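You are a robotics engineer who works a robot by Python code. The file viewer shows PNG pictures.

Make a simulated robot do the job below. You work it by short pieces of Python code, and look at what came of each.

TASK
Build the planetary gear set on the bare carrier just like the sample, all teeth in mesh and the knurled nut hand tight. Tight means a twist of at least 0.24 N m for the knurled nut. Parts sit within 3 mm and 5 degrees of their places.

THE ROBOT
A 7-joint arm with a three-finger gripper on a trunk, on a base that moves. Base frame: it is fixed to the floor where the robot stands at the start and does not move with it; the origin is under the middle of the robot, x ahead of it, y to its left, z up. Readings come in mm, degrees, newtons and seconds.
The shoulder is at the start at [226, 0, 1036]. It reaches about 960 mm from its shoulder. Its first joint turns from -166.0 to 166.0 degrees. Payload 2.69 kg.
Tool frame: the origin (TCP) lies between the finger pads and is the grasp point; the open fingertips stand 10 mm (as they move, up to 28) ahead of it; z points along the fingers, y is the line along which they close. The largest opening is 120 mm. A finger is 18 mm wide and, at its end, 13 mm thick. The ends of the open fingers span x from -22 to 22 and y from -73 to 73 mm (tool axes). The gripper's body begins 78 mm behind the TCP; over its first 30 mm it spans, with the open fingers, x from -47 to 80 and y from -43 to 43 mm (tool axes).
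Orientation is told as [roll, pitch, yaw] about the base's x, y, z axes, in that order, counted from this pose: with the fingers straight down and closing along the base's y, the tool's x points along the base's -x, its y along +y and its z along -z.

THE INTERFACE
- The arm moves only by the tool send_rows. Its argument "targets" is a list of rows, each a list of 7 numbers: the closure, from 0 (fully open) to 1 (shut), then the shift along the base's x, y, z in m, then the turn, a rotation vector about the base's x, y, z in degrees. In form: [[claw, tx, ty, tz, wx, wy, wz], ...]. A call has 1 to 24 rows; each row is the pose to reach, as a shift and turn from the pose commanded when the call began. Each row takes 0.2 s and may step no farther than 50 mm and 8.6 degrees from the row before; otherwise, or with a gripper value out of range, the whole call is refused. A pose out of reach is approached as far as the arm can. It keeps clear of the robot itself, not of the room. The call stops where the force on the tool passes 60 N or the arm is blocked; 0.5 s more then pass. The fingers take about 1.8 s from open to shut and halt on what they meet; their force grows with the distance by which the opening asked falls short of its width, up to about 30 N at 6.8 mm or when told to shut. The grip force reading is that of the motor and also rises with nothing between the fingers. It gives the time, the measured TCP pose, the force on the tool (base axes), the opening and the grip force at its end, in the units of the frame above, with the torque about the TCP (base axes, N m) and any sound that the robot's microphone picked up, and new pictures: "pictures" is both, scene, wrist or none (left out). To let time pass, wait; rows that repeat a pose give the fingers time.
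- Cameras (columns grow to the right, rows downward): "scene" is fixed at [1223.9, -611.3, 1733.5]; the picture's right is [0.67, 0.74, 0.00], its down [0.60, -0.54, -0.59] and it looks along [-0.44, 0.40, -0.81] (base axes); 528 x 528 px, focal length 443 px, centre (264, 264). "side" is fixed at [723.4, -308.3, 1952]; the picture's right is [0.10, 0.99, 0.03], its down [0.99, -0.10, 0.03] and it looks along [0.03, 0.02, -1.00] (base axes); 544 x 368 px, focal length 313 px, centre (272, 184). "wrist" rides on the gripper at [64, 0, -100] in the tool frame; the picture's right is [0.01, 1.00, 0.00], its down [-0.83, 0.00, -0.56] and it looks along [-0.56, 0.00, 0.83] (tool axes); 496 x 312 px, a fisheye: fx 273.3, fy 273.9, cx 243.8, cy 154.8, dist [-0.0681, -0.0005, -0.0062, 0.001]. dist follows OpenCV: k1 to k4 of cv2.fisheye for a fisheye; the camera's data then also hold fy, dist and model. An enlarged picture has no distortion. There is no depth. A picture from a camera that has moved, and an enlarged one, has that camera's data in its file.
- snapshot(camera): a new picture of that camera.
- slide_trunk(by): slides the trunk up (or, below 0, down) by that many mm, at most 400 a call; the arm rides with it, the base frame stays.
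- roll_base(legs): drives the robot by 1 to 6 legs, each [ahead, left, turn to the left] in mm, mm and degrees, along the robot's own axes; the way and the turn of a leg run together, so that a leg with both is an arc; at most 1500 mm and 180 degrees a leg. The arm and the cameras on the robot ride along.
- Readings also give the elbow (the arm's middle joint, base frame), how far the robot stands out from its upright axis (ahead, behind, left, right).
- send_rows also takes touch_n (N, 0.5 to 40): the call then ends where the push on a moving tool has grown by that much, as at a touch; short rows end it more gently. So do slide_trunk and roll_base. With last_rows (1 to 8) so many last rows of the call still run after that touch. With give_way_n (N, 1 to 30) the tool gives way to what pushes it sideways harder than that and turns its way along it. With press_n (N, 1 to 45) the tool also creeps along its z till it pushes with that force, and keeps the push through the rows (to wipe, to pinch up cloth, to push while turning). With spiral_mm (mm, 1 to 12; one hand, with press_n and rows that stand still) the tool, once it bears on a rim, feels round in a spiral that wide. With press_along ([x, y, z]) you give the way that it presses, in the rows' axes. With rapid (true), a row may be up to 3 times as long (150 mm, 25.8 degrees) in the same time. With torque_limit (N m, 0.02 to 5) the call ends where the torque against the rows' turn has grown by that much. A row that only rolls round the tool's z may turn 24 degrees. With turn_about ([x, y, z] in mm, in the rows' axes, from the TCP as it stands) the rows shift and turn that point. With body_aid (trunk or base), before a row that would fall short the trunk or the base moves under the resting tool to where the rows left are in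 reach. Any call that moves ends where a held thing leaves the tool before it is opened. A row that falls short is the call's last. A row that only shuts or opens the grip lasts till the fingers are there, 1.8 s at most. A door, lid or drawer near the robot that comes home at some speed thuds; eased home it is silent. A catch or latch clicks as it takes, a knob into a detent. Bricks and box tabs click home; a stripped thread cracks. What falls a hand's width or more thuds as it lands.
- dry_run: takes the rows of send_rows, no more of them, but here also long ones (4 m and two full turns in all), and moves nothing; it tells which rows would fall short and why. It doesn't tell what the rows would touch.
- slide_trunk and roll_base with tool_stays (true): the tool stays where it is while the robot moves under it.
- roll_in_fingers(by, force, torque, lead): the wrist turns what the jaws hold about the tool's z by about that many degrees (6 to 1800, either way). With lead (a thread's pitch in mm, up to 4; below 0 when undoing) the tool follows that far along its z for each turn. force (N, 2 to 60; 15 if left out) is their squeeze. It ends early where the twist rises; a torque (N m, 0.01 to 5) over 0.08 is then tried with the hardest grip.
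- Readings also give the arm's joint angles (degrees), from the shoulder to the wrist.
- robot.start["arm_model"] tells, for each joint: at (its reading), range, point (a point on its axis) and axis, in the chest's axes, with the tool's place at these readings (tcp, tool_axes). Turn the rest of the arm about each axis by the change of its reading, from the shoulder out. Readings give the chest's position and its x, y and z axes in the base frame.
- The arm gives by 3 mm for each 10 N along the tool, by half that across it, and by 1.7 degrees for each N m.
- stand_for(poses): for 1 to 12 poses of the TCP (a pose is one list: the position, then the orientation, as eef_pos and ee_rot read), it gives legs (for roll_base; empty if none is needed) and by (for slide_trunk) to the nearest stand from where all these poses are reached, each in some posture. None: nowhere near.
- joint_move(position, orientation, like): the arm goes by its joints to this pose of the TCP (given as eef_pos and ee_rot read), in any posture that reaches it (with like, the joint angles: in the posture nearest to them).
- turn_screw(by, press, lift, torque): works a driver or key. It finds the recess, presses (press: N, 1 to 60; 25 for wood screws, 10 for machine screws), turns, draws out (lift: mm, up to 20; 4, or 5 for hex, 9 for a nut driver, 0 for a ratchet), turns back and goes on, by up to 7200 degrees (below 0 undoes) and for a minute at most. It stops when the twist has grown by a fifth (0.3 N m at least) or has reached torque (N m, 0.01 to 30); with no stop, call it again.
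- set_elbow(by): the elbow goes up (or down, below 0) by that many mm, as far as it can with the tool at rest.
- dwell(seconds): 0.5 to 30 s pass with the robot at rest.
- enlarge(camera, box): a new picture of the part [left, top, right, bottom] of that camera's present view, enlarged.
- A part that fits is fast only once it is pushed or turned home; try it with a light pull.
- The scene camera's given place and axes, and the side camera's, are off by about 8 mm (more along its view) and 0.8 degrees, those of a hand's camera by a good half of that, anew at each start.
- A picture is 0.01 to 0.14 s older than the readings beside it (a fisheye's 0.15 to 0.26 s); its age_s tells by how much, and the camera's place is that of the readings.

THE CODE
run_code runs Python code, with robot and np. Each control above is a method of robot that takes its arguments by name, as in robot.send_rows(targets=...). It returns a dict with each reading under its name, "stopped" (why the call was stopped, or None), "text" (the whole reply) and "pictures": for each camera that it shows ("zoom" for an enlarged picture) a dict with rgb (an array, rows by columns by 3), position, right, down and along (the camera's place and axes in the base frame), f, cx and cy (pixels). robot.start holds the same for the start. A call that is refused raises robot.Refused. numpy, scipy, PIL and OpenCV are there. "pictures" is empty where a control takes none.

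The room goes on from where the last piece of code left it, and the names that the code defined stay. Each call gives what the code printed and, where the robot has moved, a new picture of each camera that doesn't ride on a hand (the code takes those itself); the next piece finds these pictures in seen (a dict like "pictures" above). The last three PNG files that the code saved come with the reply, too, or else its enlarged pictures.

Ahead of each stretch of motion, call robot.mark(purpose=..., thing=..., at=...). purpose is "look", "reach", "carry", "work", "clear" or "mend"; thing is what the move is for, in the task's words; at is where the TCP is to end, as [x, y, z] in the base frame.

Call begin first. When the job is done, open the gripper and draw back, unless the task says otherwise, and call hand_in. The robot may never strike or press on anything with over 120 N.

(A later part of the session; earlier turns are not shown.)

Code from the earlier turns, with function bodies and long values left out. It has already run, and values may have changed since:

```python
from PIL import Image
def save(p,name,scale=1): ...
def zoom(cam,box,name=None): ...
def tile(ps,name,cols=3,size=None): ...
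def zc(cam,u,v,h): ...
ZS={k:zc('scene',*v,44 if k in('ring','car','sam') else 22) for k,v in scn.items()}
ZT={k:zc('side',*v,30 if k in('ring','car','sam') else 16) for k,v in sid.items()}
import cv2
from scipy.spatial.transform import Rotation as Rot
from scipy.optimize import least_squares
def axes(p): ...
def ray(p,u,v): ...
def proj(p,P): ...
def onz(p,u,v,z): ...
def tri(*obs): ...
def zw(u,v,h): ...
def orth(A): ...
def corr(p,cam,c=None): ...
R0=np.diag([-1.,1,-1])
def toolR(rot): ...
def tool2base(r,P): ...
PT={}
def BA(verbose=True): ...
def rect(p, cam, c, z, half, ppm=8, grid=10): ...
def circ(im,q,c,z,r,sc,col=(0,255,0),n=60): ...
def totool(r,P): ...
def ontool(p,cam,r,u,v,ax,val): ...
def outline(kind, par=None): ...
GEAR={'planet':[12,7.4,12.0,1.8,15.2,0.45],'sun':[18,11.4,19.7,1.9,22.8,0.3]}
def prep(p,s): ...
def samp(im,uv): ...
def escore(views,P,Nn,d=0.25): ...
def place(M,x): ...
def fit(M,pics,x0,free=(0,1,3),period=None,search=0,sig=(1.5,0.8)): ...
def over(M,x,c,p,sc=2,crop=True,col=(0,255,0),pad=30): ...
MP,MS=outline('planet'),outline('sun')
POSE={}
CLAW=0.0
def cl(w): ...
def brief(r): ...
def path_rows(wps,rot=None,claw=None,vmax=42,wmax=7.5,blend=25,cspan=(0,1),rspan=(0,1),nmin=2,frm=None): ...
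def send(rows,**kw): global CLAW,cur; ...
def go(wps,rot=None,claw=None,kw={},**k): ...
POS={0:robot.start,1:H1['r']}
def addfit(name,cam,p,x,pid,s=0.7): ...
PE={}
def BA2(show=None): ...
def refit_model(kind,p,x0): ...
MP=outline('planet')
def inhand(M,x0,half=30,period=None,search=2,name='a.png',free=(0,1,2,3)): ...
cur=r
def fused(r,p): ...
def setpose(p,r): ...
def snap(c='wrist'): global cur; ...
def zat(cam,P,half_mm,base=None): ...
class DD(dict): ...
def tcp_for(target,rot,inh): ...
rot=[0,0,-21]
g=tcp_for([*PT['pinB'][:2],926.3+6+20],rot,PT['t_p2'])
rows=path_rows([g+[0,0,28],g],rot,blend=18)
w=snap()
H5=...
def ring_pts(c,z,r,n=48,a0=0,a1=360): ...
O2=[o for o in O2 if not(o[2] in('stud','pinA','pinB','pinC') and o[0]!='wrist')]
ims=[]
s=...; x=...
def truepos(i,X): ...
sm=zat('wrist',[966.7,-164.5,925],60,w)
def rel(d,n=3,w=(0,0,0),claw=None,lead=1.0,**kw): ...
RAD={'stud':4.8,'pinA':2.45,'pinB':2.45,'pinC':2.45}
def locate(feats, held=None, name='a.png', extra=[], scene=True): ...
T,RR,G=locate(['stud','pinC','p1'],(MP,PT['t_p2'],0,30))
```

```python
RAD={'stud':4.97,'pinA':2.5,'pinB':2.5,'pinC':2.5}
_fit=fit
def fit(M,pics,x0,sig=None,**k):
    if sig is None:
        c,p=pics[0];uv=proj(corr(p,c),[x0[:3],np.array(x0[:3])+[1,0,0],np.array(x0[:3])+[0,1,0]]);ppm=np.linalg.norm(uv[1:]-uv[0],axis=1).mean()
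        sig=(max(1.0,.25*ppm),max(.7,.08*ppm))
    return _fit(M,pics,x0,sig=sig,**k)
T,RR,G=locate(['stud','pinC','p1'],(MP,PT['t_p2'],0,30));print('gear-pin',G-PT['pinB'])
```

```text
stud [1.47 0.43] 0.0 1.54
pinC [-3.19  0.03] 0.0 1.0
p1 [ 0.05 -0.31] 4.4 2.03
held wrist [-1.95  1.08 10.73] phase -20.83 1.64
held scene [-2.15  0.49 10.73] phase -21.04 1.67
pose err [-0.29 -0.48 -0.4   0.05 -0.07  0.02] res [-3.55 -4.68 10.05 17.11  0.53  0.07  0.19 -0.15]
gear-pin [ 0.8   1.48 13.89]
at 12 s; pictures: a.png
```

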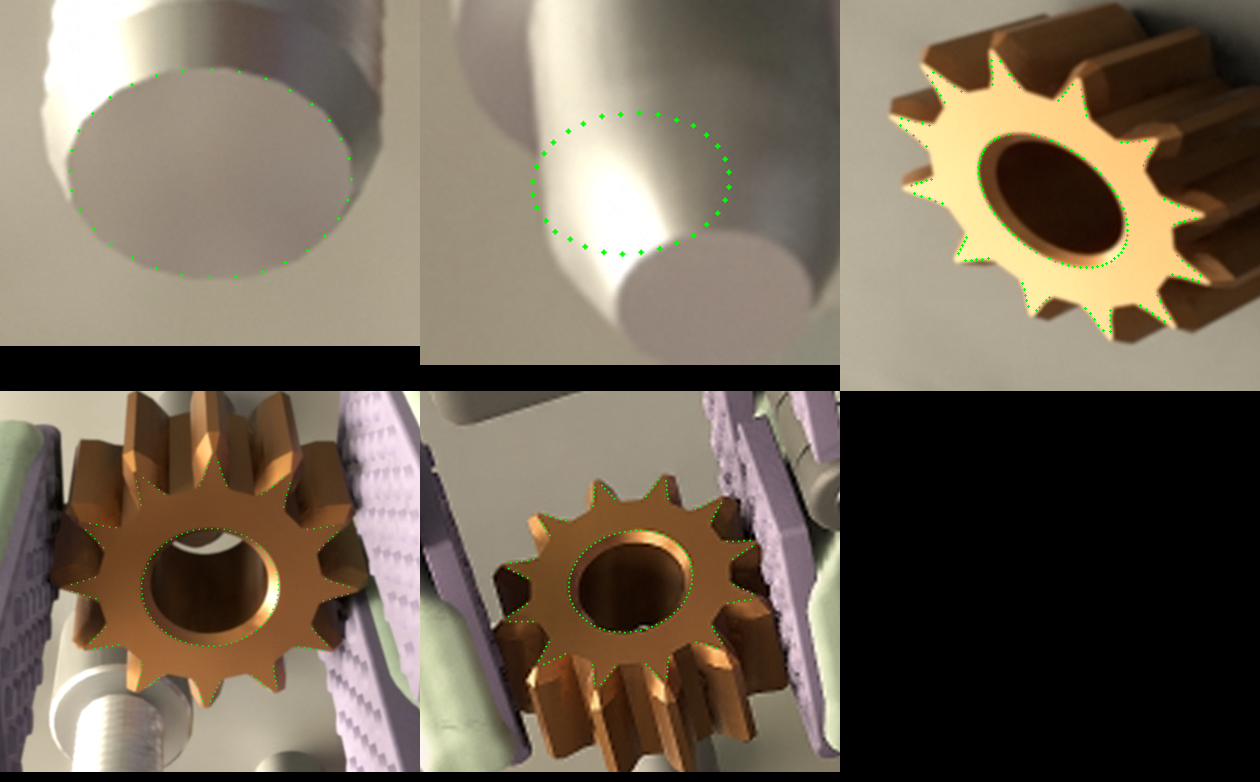

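```python
def fitdisc(r,c,p,X,search=3):
    q=corr(p,c);im=prep(p,1.5);M=ring_pts([0,0],0,r,32)
    I=np.vstack([ring_pts([0,0],0,r*.88,24)[0],ring_pts([0,0],0,r*.5,12)[0]]);best=[]
    for dx in np.arange(-search,search+.01,.25):
        for dy in np.arange(-search,search+.01,.25):
            Y=np.array(X[:3])+[dx,dy,0]
            best.append((escore([(q,im)],M[0]+Y,M[1],.3)-np.sqrt(np.linalg.norm(samp(im,proj(q,I+Y)).std(0))),tuple(Y)))
    return _fit(M,[(c,p)],[*max(best)[1],0],free=(0,1),sig=(1.5,1.2))
def locate(feats,held=None,name='a.png',scene=True,period=None):
    w=snap();ob=[];ims=[]
    for k in feats:
        if k in RAD: M=ring_pts([0,0],0,RAD[k],32);p=zat('wrist',PT[k],24,w);x,s=fitdisc(RAD[k],'wrist',p,PT[k])
        else: M=MS if 'sun' in k else MP;p=zat('wrist',PT[k],32,w);x,s=fit(M,[('wrist',p)],[*PT[k],POSE[k][3]],search=2)
        ims.append(over(M,x,'wrist',p,pad=60));q=corr(p,'wrist');ob.append(('w',q,PT[k],proj(q,x[:3])[0],1.5));print(k,x[:2]-PT[k][:2],round(x[3],1),round(s,2))
    if held:
        M,X,ry,half=held
        for c in(('wrist','scene') if scene else ('wrist',)):
            p=zat(c,tool2base(cur,X),half,w if c=='wrist' else None);x,s=fit(M,[(c,p)],[*tool2base(cur,X),cur['ee_rot'][2]+ry],search=2,period=period)
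            ims.append(over(M,x,c,p,pad=120));print('held',c,totool(cur,x[:3]),'phase',round(x[3],2),round(s,2))
            if c=='scene': q=corr(p,c);ob.append(('s',q,X,proj(q,x[:3])[0],.8))
            else: X=totool(cur,x[:3])
    t=np.array(cur['eef_pos']);R=toolR(cur['ee_rot'])
    def res(e):
        RE=Rot.from_rotvec(np.radians(e[3:])).as_matrix();r=list(e/np.array([.6,.6,.6,.08,.08,.08]))
        for k,q,P,uv,s in ob:
            r+=list((proj(q,t+RE.T@(P-t-e[:3]) if k=='w' else t+e[:3]+RE@R@P)[0]-uv)/s)
        return r
    e=least_squares(res,np.zeros(6)).x;print('pose err',e,'res',np.array(res(e))[6:])
    T=t+e[:3];RR=Rot.from_rotvec(np.radians(e[3:])).as_matrix()@R
    if name: tile(ims,name,cols=min(4,len(ims)),size=350)
    return T,RR,(T+RR@X if held else None)
T,RR,G=locate(['stud','pinC','p1'],(MP,PT['t_p2'],0,30));print('gear-pin',G-PT['pinB'])
```

```text
stud [1.51 0.43] 0.0 1.37
pinC [1.53 0.79] 0.0 1.2
p1 [ 0.02 -0.29] 4.5 1.98
held wrist [-1.95  1.08 10.73] phase -20.82 1.65
held scene [-2.15  0.49 10.73] phase -21.05 1.67
pose err [-0.59 -0.68 -0.87  0.02 -0.04 -0.02] res [-0.97 -0.73 -2.01 -0.02  1.18  1.42 -1.63  1.23]
gear-pin [ 0.5   1.28 13.42]
at 12 s; pictures: a.png
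```

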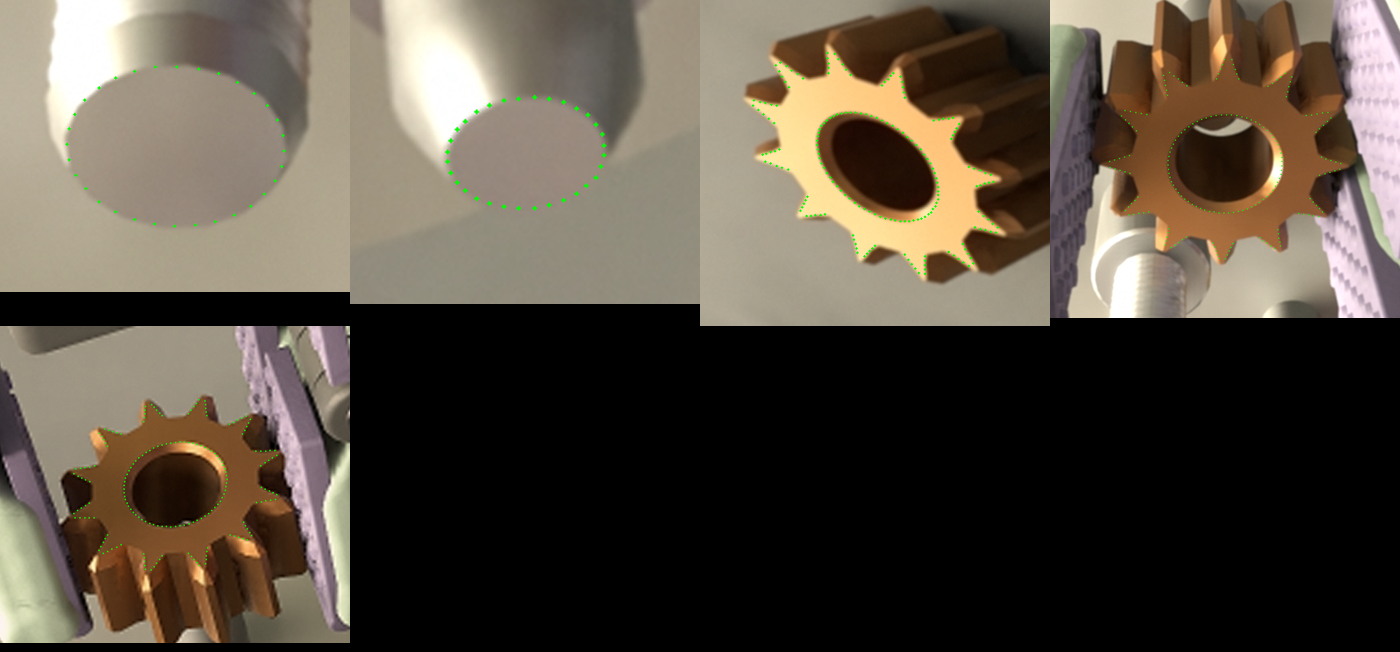

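```python
def down(dx,dy,zs,dyaw=0,**kw):
    return send([[CLAW,dx/1000,dy/1000,-z/1000,0,0,dyaw] for z in zs],**kw)
down(-0.4,-1.1,[1.5,4,7,11,15,19,22,24,25.5,27],touch_n=7)
T,RR,G=locate(['stud','pinC','p1'],(MP,PT['t_p2'],0,30));print('gear-pin',G-PT['pinB'],G)
```

```text
t 14.8 pos [707.2, -390.9, 929.3] rot [-0.1, 0.0, -21.0] F [1.4, -0.6, 0.7] T [0.03, -0.02, 0.01] w 32.4 g 30.2 stop stopped in row 10: the force on the tool changed by as much as was asked; the commanded pose now lies on the row's line, as far along as the tool got
    joint angles: [-23.3, 105.8, 72.7, 133.9, -113.2, -90.9, -92.4] | elbow: [818.2, -46.0, 1145.2] | joints allow a turn about the tool's z of: [270.0, -80.0] | chest position: [392.1, -150.3, 1036.5] | stopped in row 10: the force on the tool changed by as much as was asked; the commanded pose now lies on the row's line, as far along as the tool got
stud [ 2.82 -0.96] 0.0 1.24
pinC [ 3.06 -0.34] 0.0 1.24
p1 [-0.16 -1.97] 4.4 1.95
held wrist [-1.91  1.06 10.73] phase -20.93 1.57
held scene [-2.46  0.89 10.73] phase -21.01 1.64
pose err [-0.64 -0.   -1.82  0.04 -0.02  0.04] res [-0.08 -0.81 -1.34 -0.31  1.12  1.58 -0.52  0.8 ]
gear-pin [ -0.49  -0.07 -10.66] [ 708.78 -390.02  916.66]
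at 15 s; pictures: scene, side, a.png
```

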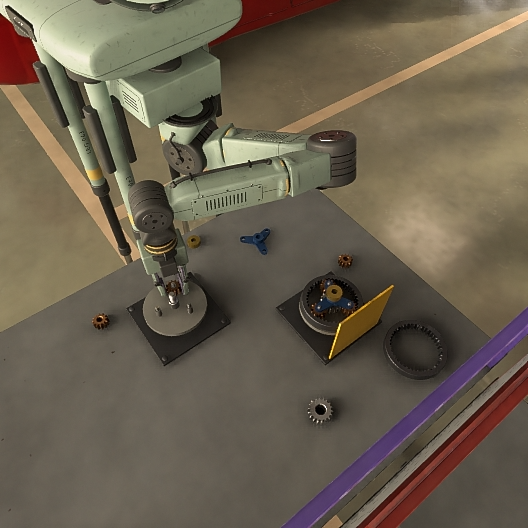

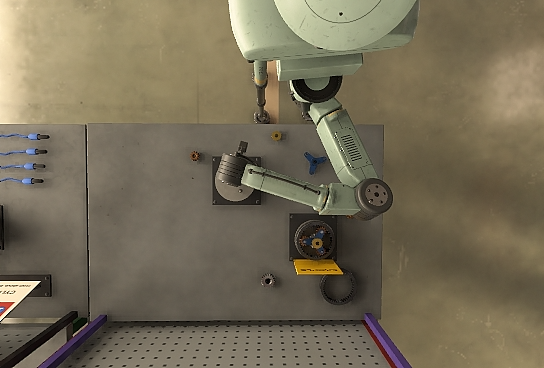

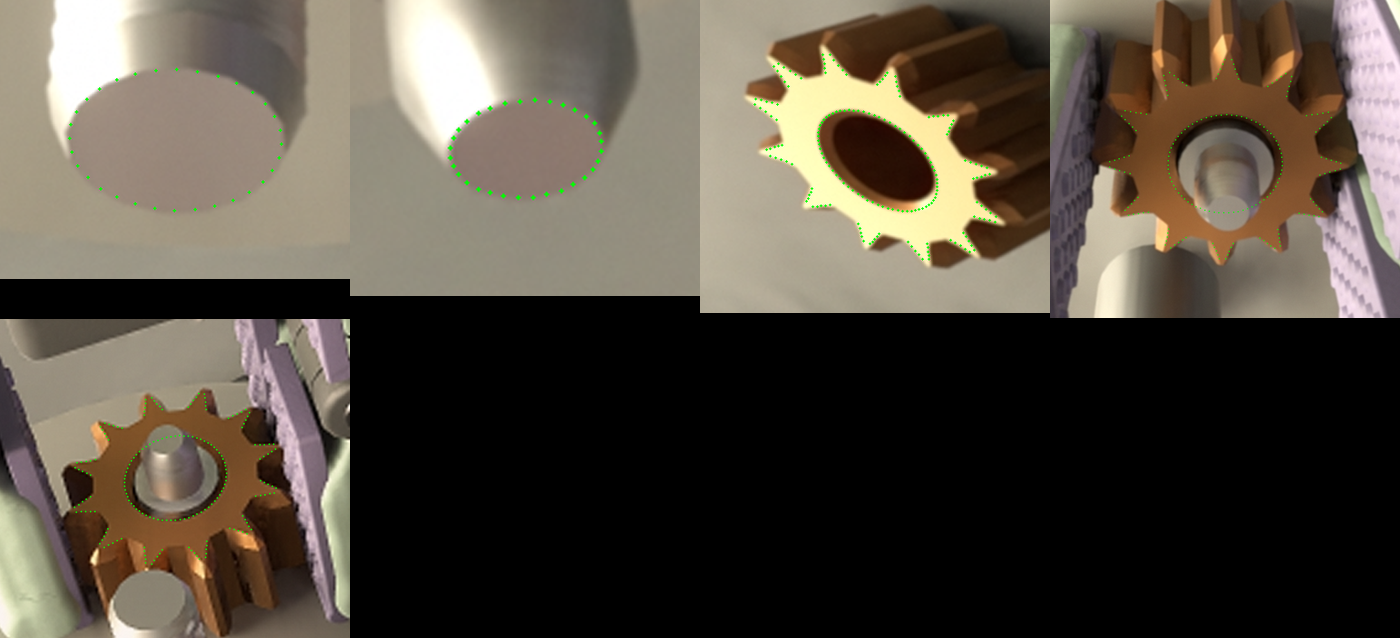

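```python
p0=np.array(cur['eef_pos'])
robot.mark(purpose='clear',thing='first planet gear',at=[p0[0],p0[1],985])
send([[cl(42),0,0,0,0,0,0]])
rot=[0,0,-30.1];gs=tcp_for(PT['sun'],rot,[-6.3,0,14.5])
rows=path_rows([[p0[0],p0[1],1005],[gs[0],gs[1],975],[gs[0],gs[1],912]],rot,cl(64),cspan=(.15,.7),rspan=(.15,.8),blend=20)
print(len(rows),robot.dry_run(targets=rows.tolist())['text']);print(rows[:,1:4]*1000+p0)
```

```text
t 15.4 pos [706.1, -389.3, 928.0] rot [-0.1, 0.0, -21.0] F [0.0, -0.2, -0.7] T [0.0, 0.03, 0.02] w 42.4 g 0.0 stop None
    mean force: [0.27, -0.14, 0.23] | joint angles: [-23.4, 105.8, 72.6, 134.1, -113.2, -90.9, -92.6] | elbow: [822.2, -45.7, 1144.1] | joints allow a turn about the tool's z of: [270.0, -80.0] | chest position: [392.1, -150.3, 1036.6]
16 every row is in reach
[[ 707.38 -390.42  937.5 ]
 [ 707.83 -390.73  961.52]
 [ 713.19 -390.45  993.96]
 [ 741.1  -386.55 1003.25]
 [ 779.69 -380.91 1000.7 ]
 [ 818.7  -375.22  997.68]
 [ 857.71 -369.52  994.67]
 [ 896.72 -363.82  991.66]
 [ 935.73 -358.12  988.65]
 [ 974.75 -352.42  985.63]
 [1013.76 -346.72  982.62]
 [1052.68 -341.04  979.53]
 [1086.21 -336.14  971.38]
 [1096.47 -334.64  943.62]
 [1096.9  -334.58  920.7 ]
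 [1096.91 -334.58  913.2 ]]
at 15 s; pictures: scene, side
```

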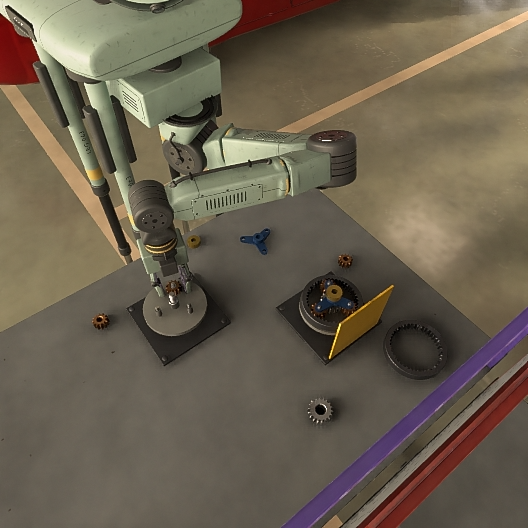

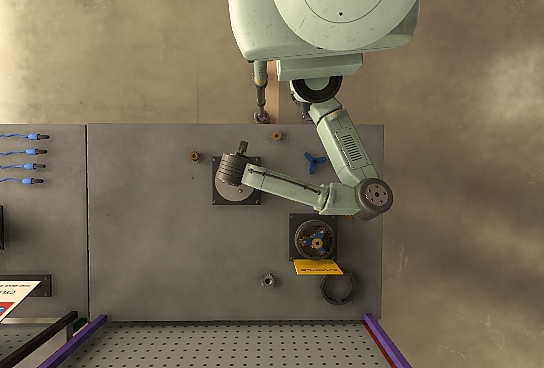

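```python
def est(T,RR): return dict(eef_pos=np.array(T),ee_rot=Rot.from_matrix(RR@R0).as_euler('xyz',degrees=True))
E=est(T,RR);p0=E['eef_pos']
rows=path_rows([[p0[0],p0[1],1005],[gs[0],gs[1],975],[gs[0],gs[1],910]],rot,cl(64),cspan=(.15,.7),rspan=(.15,.8),blend=20,frm=E)
robot.mark(purpose='reach',thing='sun gear',at=gs.tolist())
send(rows)
w=snap();save(w,'a.png',2)
H6=dict(r=cur,w=zat('wrist',PT['sun'],34,w))
x,s=fit(MS,[('wrist',H6['w'])],[*PT['sun'],0],search=3);print(x,s);POS[6]=cur;addfit('sun','wrist',H6['w'],x,6,1)
PT['gB']=np.array([*PT['pinB'][:2],916.7]);POSE['gB']=np.r_[PT['gB'],9]
def seated(keys,name='c.png',cams=('scene','side')):
    ims=[]
    for k in keys:
        M=MS if 'sun' in k else MP;ps=[(c,zat(c,PT[k],30)) for c in cams]
        x,s=fit(M,ps,POSE[k],free=(0,1,2,3) if len(cams)>1 else (0,1,3),period=20 if 'sun' in k else 30);print(k,x,round(s,2));POSE[k]=x
        ims+=[over(M,x,c,p,pad=80) for c,p in ps]
    tile(ims,name,cols=4,size=350)
seated(['gB'])
Image.fromarray(over(MS,x,'wrist',H6['w'],crop=False)).save('b.png')
```

```text
t 19.1 pos [1095.2, -333.0, 912.2] rot [0.1, -0.1, -30.1] F [-0.4, 0.2, 0.0] T [-0.04, 0.01, 0.04] w 64.8 g 0.0 stop None
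    joint angles: [-17.0, 98.3, 84.6, 66.5, -95.4, -98.2, -20.3] | elbow: [840.9, -82.1, 1091.3] | joints allow a turn about the tool's z of: [190.0, -150.0] | chest position: [392.0, -150.3, 1037.1]
[1101.72 -336.32  867.3    -0.13] 1.5361380984375754
gB [ 709.04 -389.97  917.22    9.05] 1.53
at 19 s; pictures: scene, side, a.png, c.png, b.png
```

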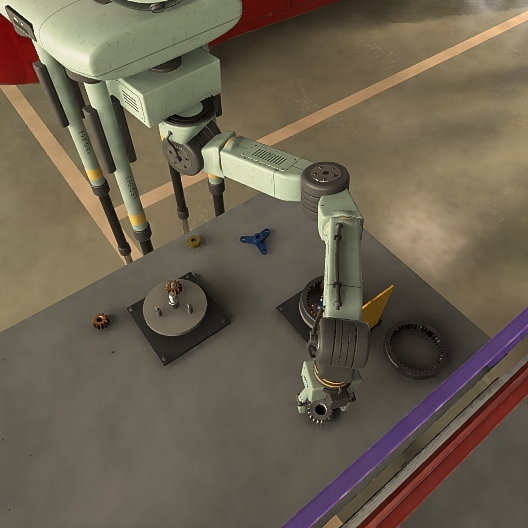

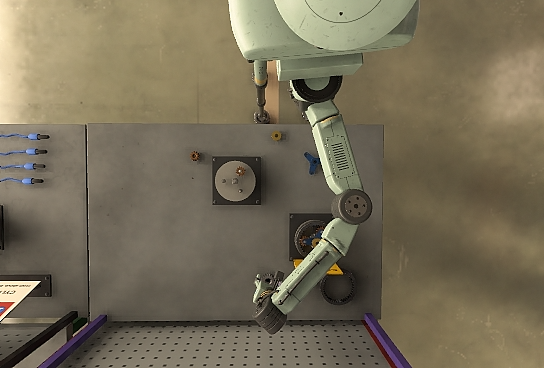

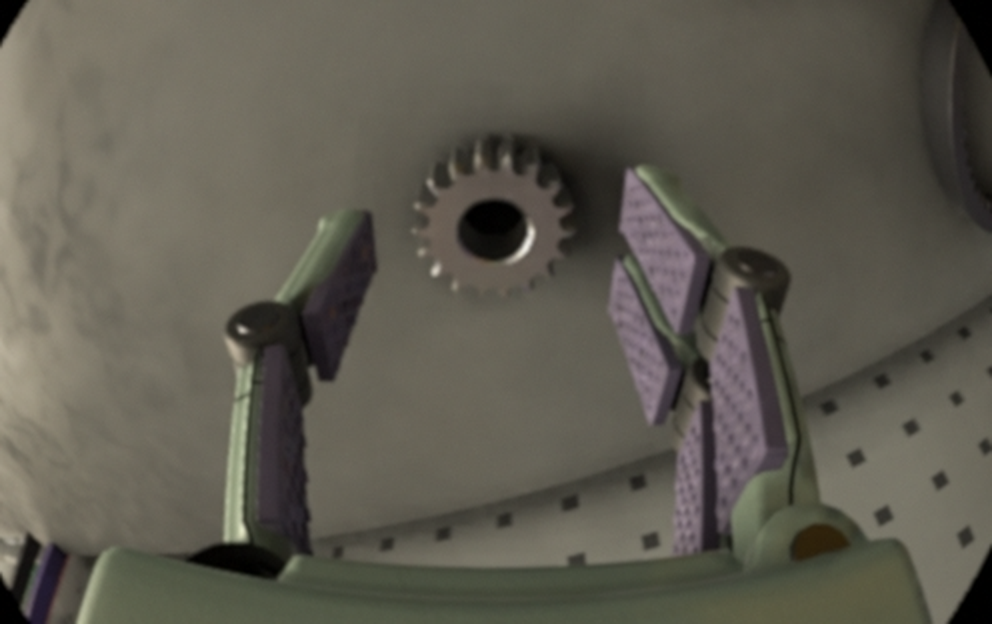

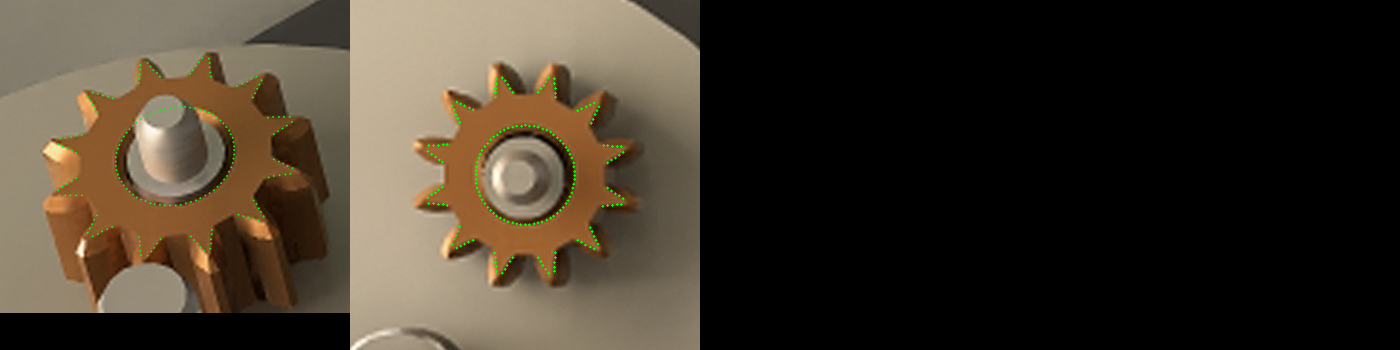

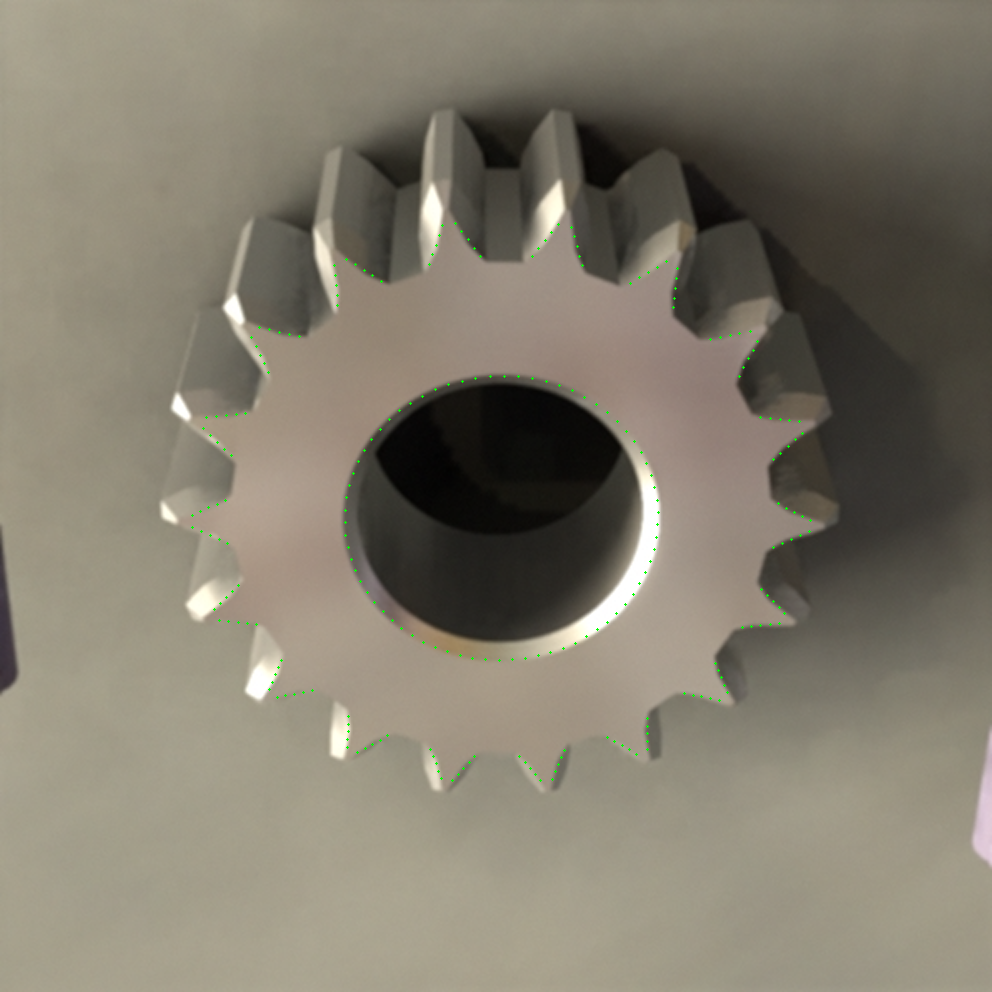

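```python
GEAR['sun']=refit_model('sun',H6['w'],x);MS=outline('sun')
rot=[0,0,-30+x[3]];gs=tcp_for(x[:3],rot,[-6.3,0,14.5])
go([gs],rot,cl(58),vmax=12)
w=snap();x,p=inhand(MS,[*PT['sun'],0],half=38,free=(0,1,3));H7=dict(r=cur,w=p,x=x)
x2,_=inhand(MS,x,half=38,name=None)
```

```text
[ 0.    0.   -0.01  0.12 -0.11  0.03] [18.   11.52 19.7   1.79 22.8   0.33] -1.308347790808659
t 20.3 pos [1095.7, -334.6, 883.6] rot [0.1, -0.1, -30.2] F [0.5, 0.2, -0.5] T [-0.05, 0.02, 0.0] w 58.8 g 0.1 stop None
    joint angles: [-17.5, 95.7, 85.4, 68.2, -93.5, -96.3, -21.1] | elbow: [842.9, -75.6, 1075.9] | joints allow a turn about the tool's z of: [190.0, -150.0] | chest position: [392.1, -150.3, 1037.1]
fit [1101.22 -336.98  867.3    -0.08] 1.45 in tool [-7.07  0.86 14.86] rel yaw 30.08
fit [1101.19 -336.99  867.3    -0.1 ] 1.46 in tool [-7.04  0.84 14.87] rel yaw 30.07
at 20 s; pictures: scene, side, a.png
```

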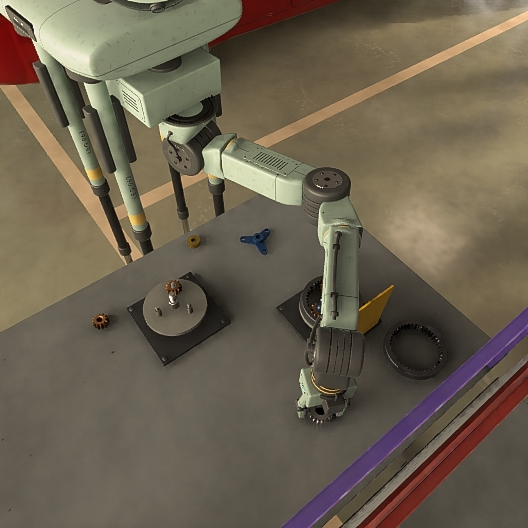

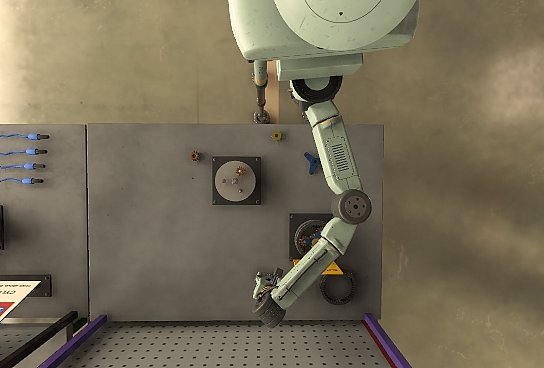

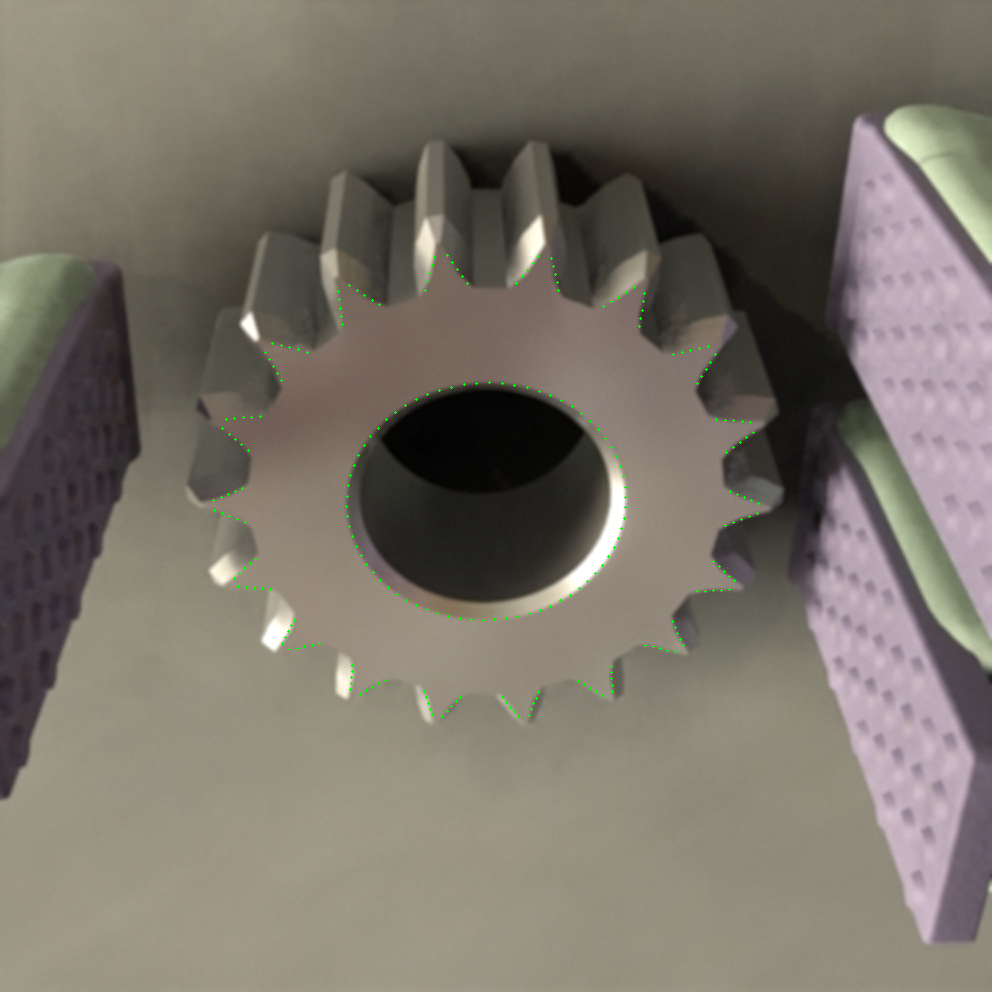

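```python
d=toolR(cur['ee_rot'])@np.array([-0.6,0.6,0])/1000
send([[cl(53),*d,0,0,0],[1,*d,0,0,0]])
w=snap();x,p=inhand(MS,[*PT['sun'],0],half=38);INS=totool(cur,x[:3]);RYS=x[3]-cur['ee_rot'][2]
```

```text
t 21.8 pos [1095.2, -333.7, 880.9] rot [0.0, -0.1, -30.2] F [-0.6, 0.9, 0.2] T [-0.02, 0.02, 0.0] w 49.5 g 29.3 stop None
    joint angles: [-17.5, 95.7, 85.3, 68.0, -93.5, -96.4, -21.0] | elbow: [842.9, -75.6, 1075.9] | joints allow a turn about the tool's z of: [190.0, -150.0] | chest position: [392.1, -150.3, 1037.1]
fit [1101.42 -336.83  867.02   -0.17] 1.47 in tool [-6.35  0.1  14.08] rel yaw 30.06
at 22 s; pictures: scene, side, a.png
```

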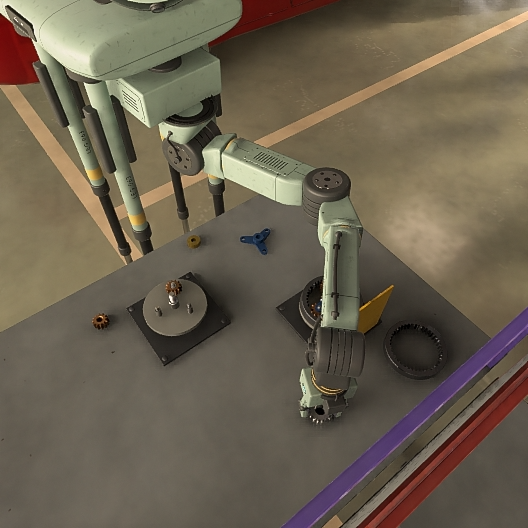

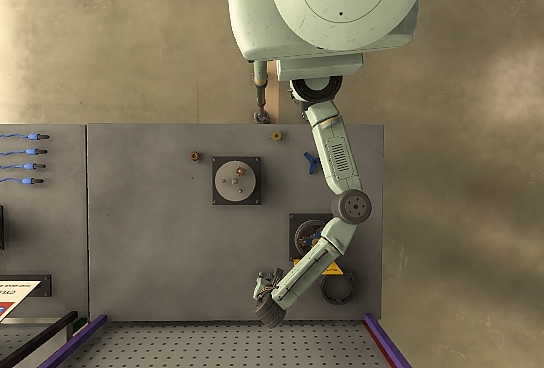

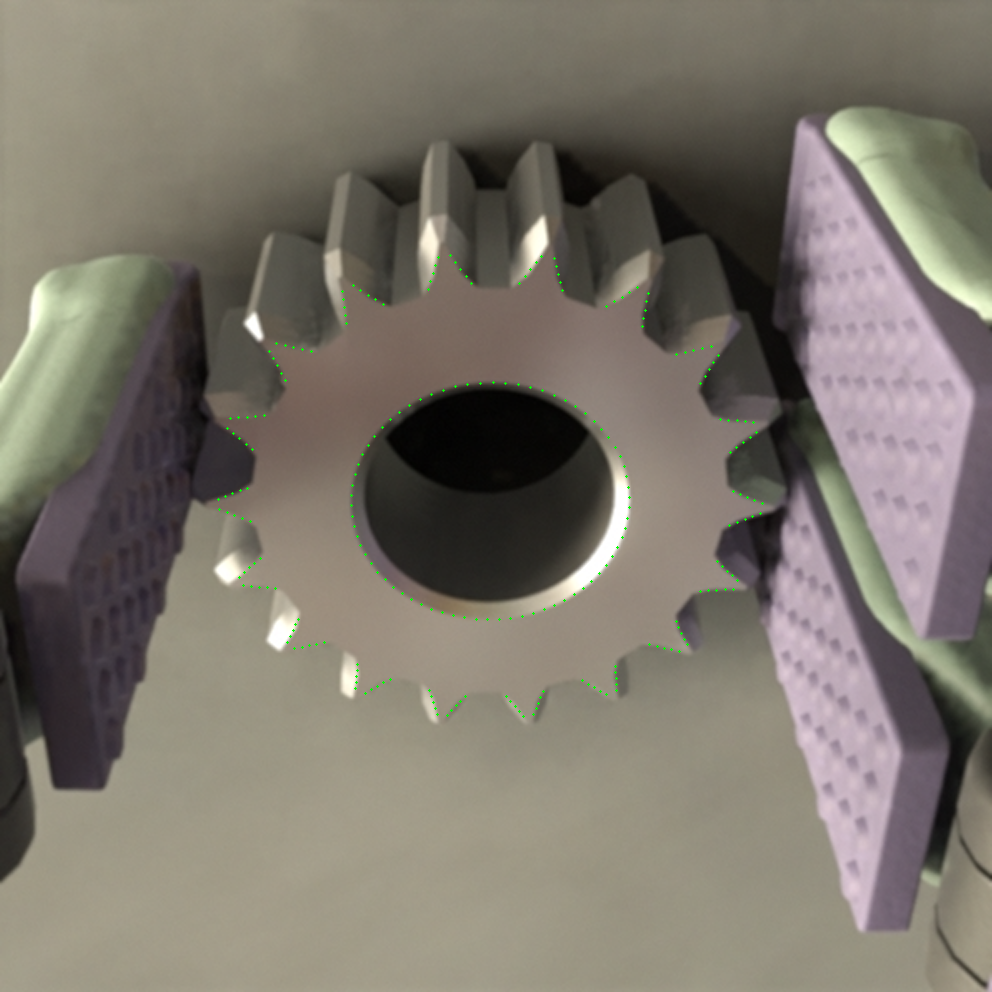

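```python
PHI=np.mean([np.degrees(np.arctan2(*(PT['pin'+k]-PT['stud'])[[1,0]]))-o for k,o in(('A',-120),('B',120),('C',0))]);print(PHI)
ths=((180+30*PHI-12*POSE['gB'][3])/18)%20;rot=[0,0,ths-RYS];print(ths,rot)
g=tcp_for([*PT['stud'][:2],943.3+5+20],rot,INS);p0=np.array(cur['eef_pos'])
rows=path_rows([[p0[0],p0[1],945],[g[0],g[1],1008],g],rot,rspan=(.15,.8),blend=16);print(len(rows),robot.dry_run(targets=rows.tolist())['text'])
robot.mark(purpose='carry',thing='sun gear',at=[g[0],g[1],931])
send(rows)
w=snap();save(w,'b.png',2)
T,RR,G=locate(['gB','pinB','p1'],(MS,INS,RYS,38));print('gear-stud',G-PT['stud'],G)
```

```text
24.08038334461209
4.100219331617389 [0, 0, np.float64(-25.961153909809106)]
14 every row is in reach
t 25.1 pos [734.3, -408.7, 983.0] rot [-0.2, 0.3, -25.9] F [-0.7, 0.4, -1.9] T [0.06, -0.01, -0.01] w 49.5 g 29.6 stop None
    joint angles: [-21.6, 109.9, 69.1, 124.2, -118.4, -94.9, -81.9] | elbow: [814.8, -57.1, 1170.7] | joints allow a turn about the tool's z of: [260.0, -90.0] | chest position: [392.2, -150.3, 1036.2]
gB [ 0.05 -0.44] 9.0 1.47
pinB [ 0.51 -0.56] 0.0 1.79
p1 [-0.  -1.1] 4.4 1.92
held wrist [-6.33  0.06 14.08] phase 4.25 1.45
held scene [-5.52  0.1  14.09] phase 4.28 1.48
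pose err [-0.49  0.39  0.14  0.09 -0.09  0.02] res [ 0.39  1.41  0.25 -1.02  1.46  0.16  1.08  0.44]
gear-stud [-0.    0.67 24.35] [ 739.72 -411.44  967.68]
at 25 s; pictures: scene, side, b.png, a.png
```

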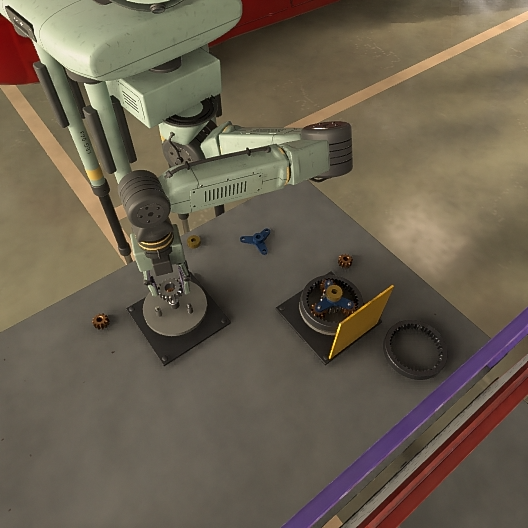

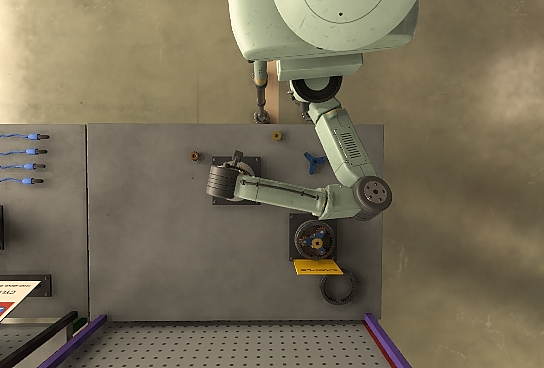

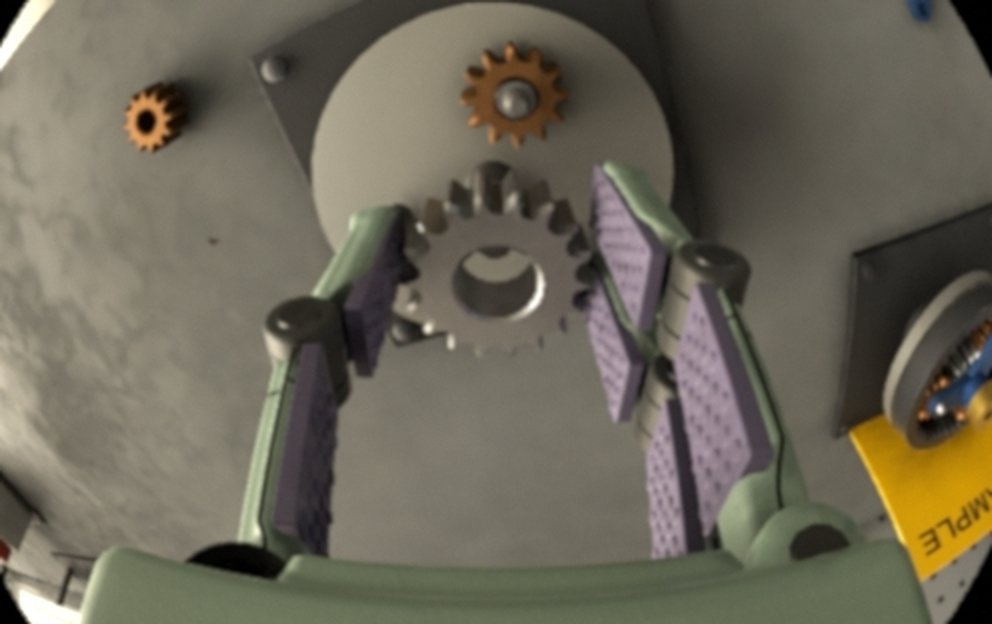

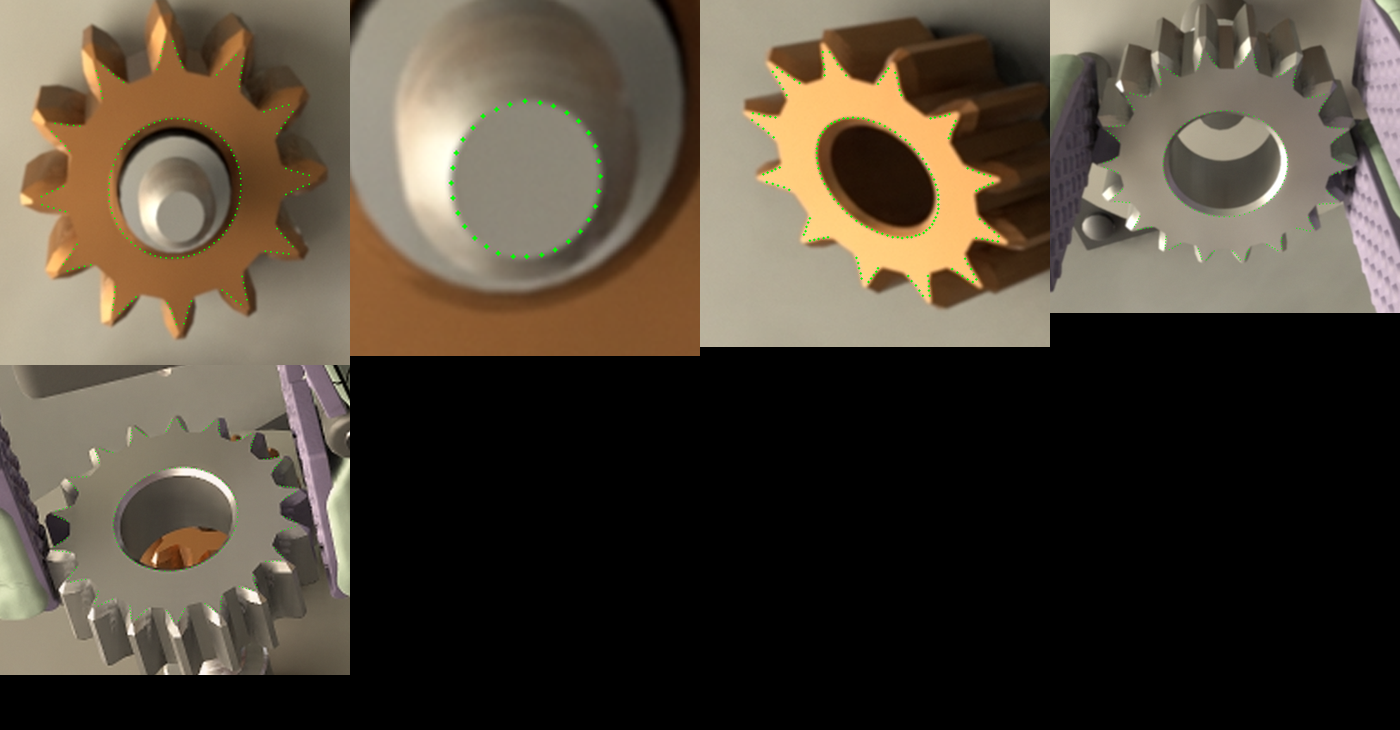

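```python
down(0,-0.5,[4,9,14,19,23,27],touch_n=6)
T,RR,G=locate(['gB','pinB','stud','p1'],(MS,INS,RYS,38));print('gear-stud',G-PT['stud'],G)
for k in 'ABC': print(k,(PT['pin'+k]-T)@RR)
tile([zat('scene',[*PT['stud'][:2],925],55),zat('wrist',G,55)],'b.png',cols=2,size=700)
```

```text
t 26.6 pos [734.7, -409.5, 956.2] rot [-0.2, 0.3, -25.9] F [-0.4, 0.3, -1.4] T [-0.04, -0.02, 0.02] w 49.5 g 29.1 stop None
    joint angles: [-21.3, 108.2, 72.1, 126.2, -115.4, -92.9, -82.8] | elbow: [821.9, -59.6, 1161.9] | joints allow a turn about the tool's z of: [260.0, -90.0] | chest position: [392.2, -150.3, 1036.2]
gB [0.23 0.21] 8.9 1.53
pinB [0.67 0.12] 0.0 1.82
stud [0.52 0.34] 0.0 2.33
p1 [0.61 1.12] 4.4 1.96
held wrist [-6.35  0.07 14.08] phase 4.21 1.41
held scene [-5.73 -0.43 14.09] phase 4.23 1.54
pose err [-0.6  -0.21  0.28 -0.04  0.01  0.01] res [ 0.71  1.2   0.43 -1.06 -0.5  -0.27 -0.78  0.78  0.18 -0.1 ]
gear-stud [ 0.04 -0.59 -1.16] [ 739.76 -412.7   942.17]
A [-19.   -34.55  28.98]
B [30.95  7.25 29.08]
C [-30.3   29.46  28.7 ]
at 27 s; pictures: scene, side, a.png, b.png
```

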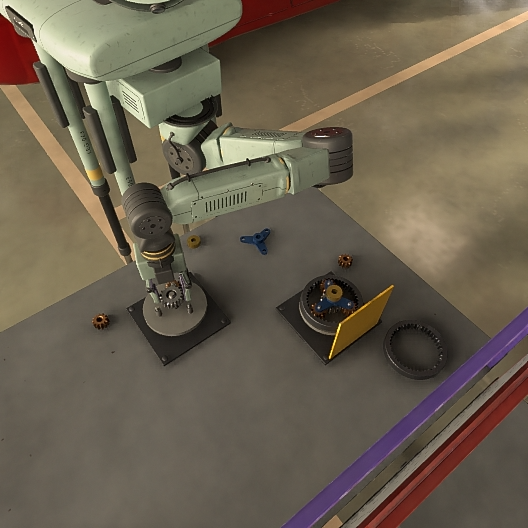

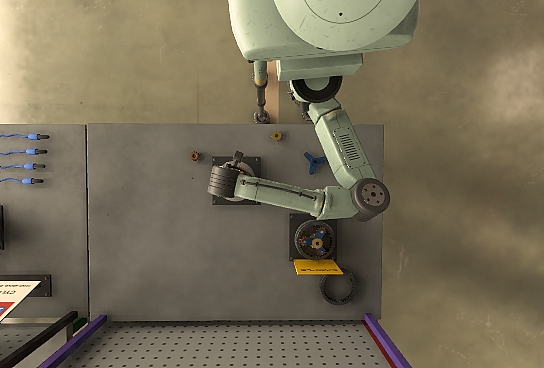

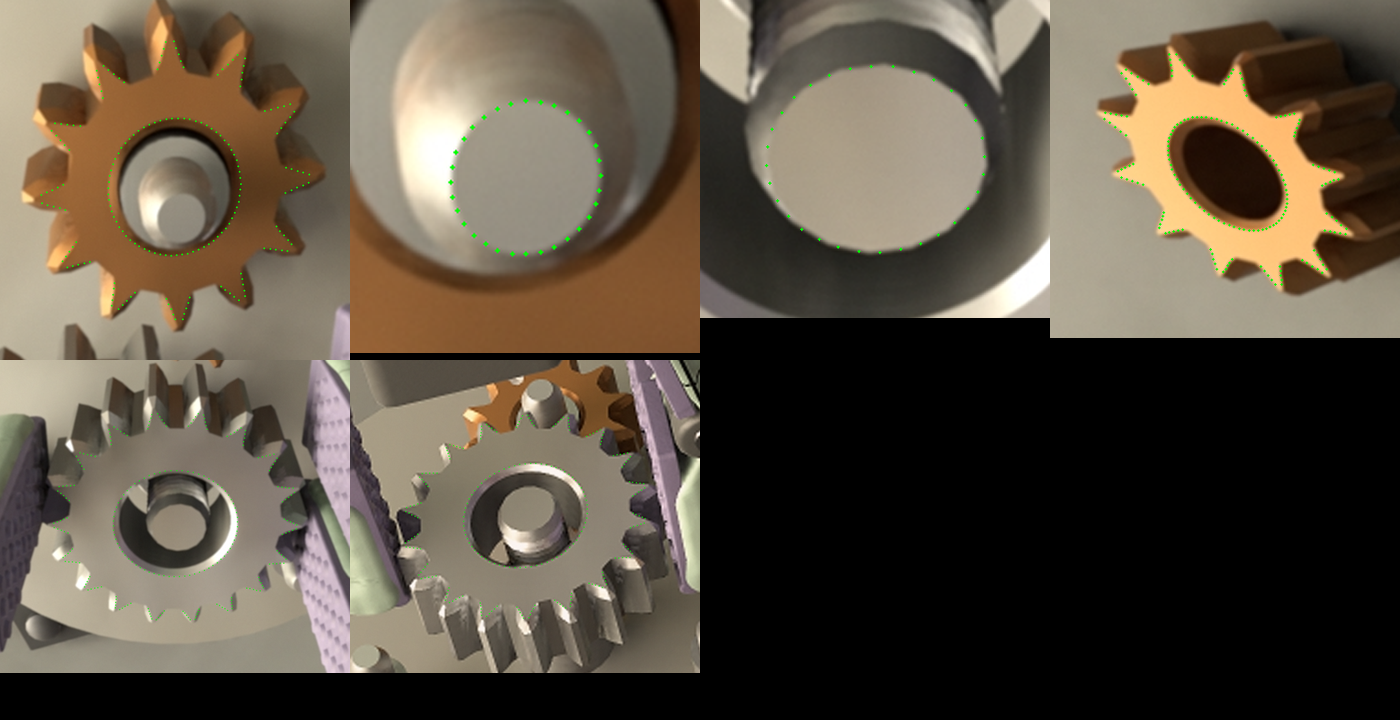

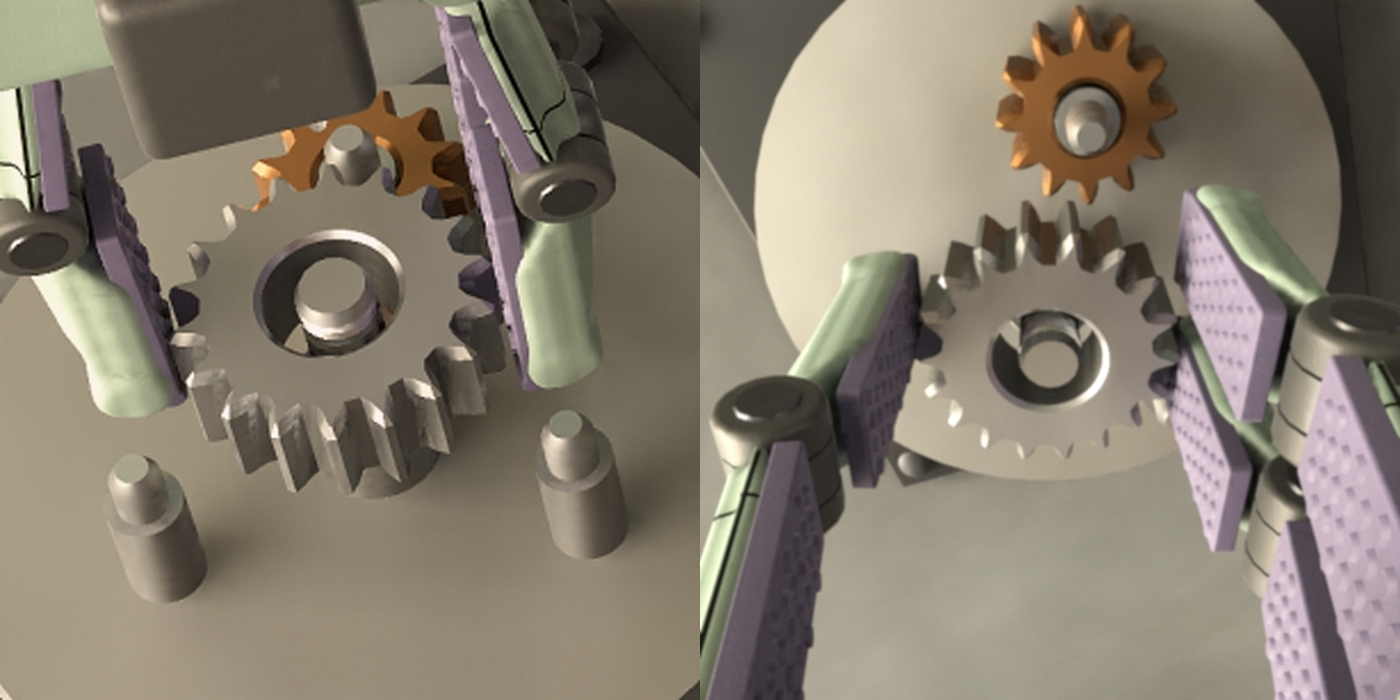

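```python
down(0,0.5,[2,4.5,7,10,14,18,22,24.5,26,27.5,28.5],touch_n=7)
T,RR,G=locate(['gB','pinB','stud','p1'],(MS,INS,RYS,38));print('gear-stud',G-PT['stud'],G)
tile([zat('scene',[*PT['stud'][:2],925],55),zat('wrist',G,55)],'b.png',cols=2,size=700)
```

```text
t 29.4 pos [734.0, -409.6, 932.4] rot [-0.1, 0.2, -25.9] F [-0.3, -1.0, 0.1] T [0.03, -0.08, 0.02] w 49.5 g 29.1 stop stopped in row 11: the force on the tool changed by as much as was asked; the commanded pose now lies on the row's line, as far along as the tool got
    joint angles: [-21.4, 107.1, 75.2, 127.9, -112.6, -90.6, -83.3] | elbow: [822.6, -59.3, 1150.1] | joints allow a turn about the tool's z of: [260.0, -90.0] | chest position: [389.9, -149.7, 1034.1] | stopped in row 11: the force on the tool changed by as much as was asked; the commanded pose now lies on the row's line, as far along as the tool got
gB [-0.29  0.23] 9.0 1.41
pinB [0.28 0.1 ] 0.0 1.74
stud [ 0.79 -0.11] 0.0 1.13
p1 [-0.87 -0.67] 4.3 1.94
held wrist [-6.33  0.05 14.08] phase 4.16 1.41
held scene [-6.14  0.02 14.08] phase 4.18 1.58
pose err [-0.17 -0.03 -0.31  0.06 -0.09  0.08] res [ 0.14  2.61 -0.32  0.26 -0.76 -1.89  1.73  1.25  0.14  1.58]
gear-stud [ -0.33  -0.21 -26.44] [ 739.39 -412.32  916.88]
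at 29 s; pictures: scene, side, a.png, b.png
```

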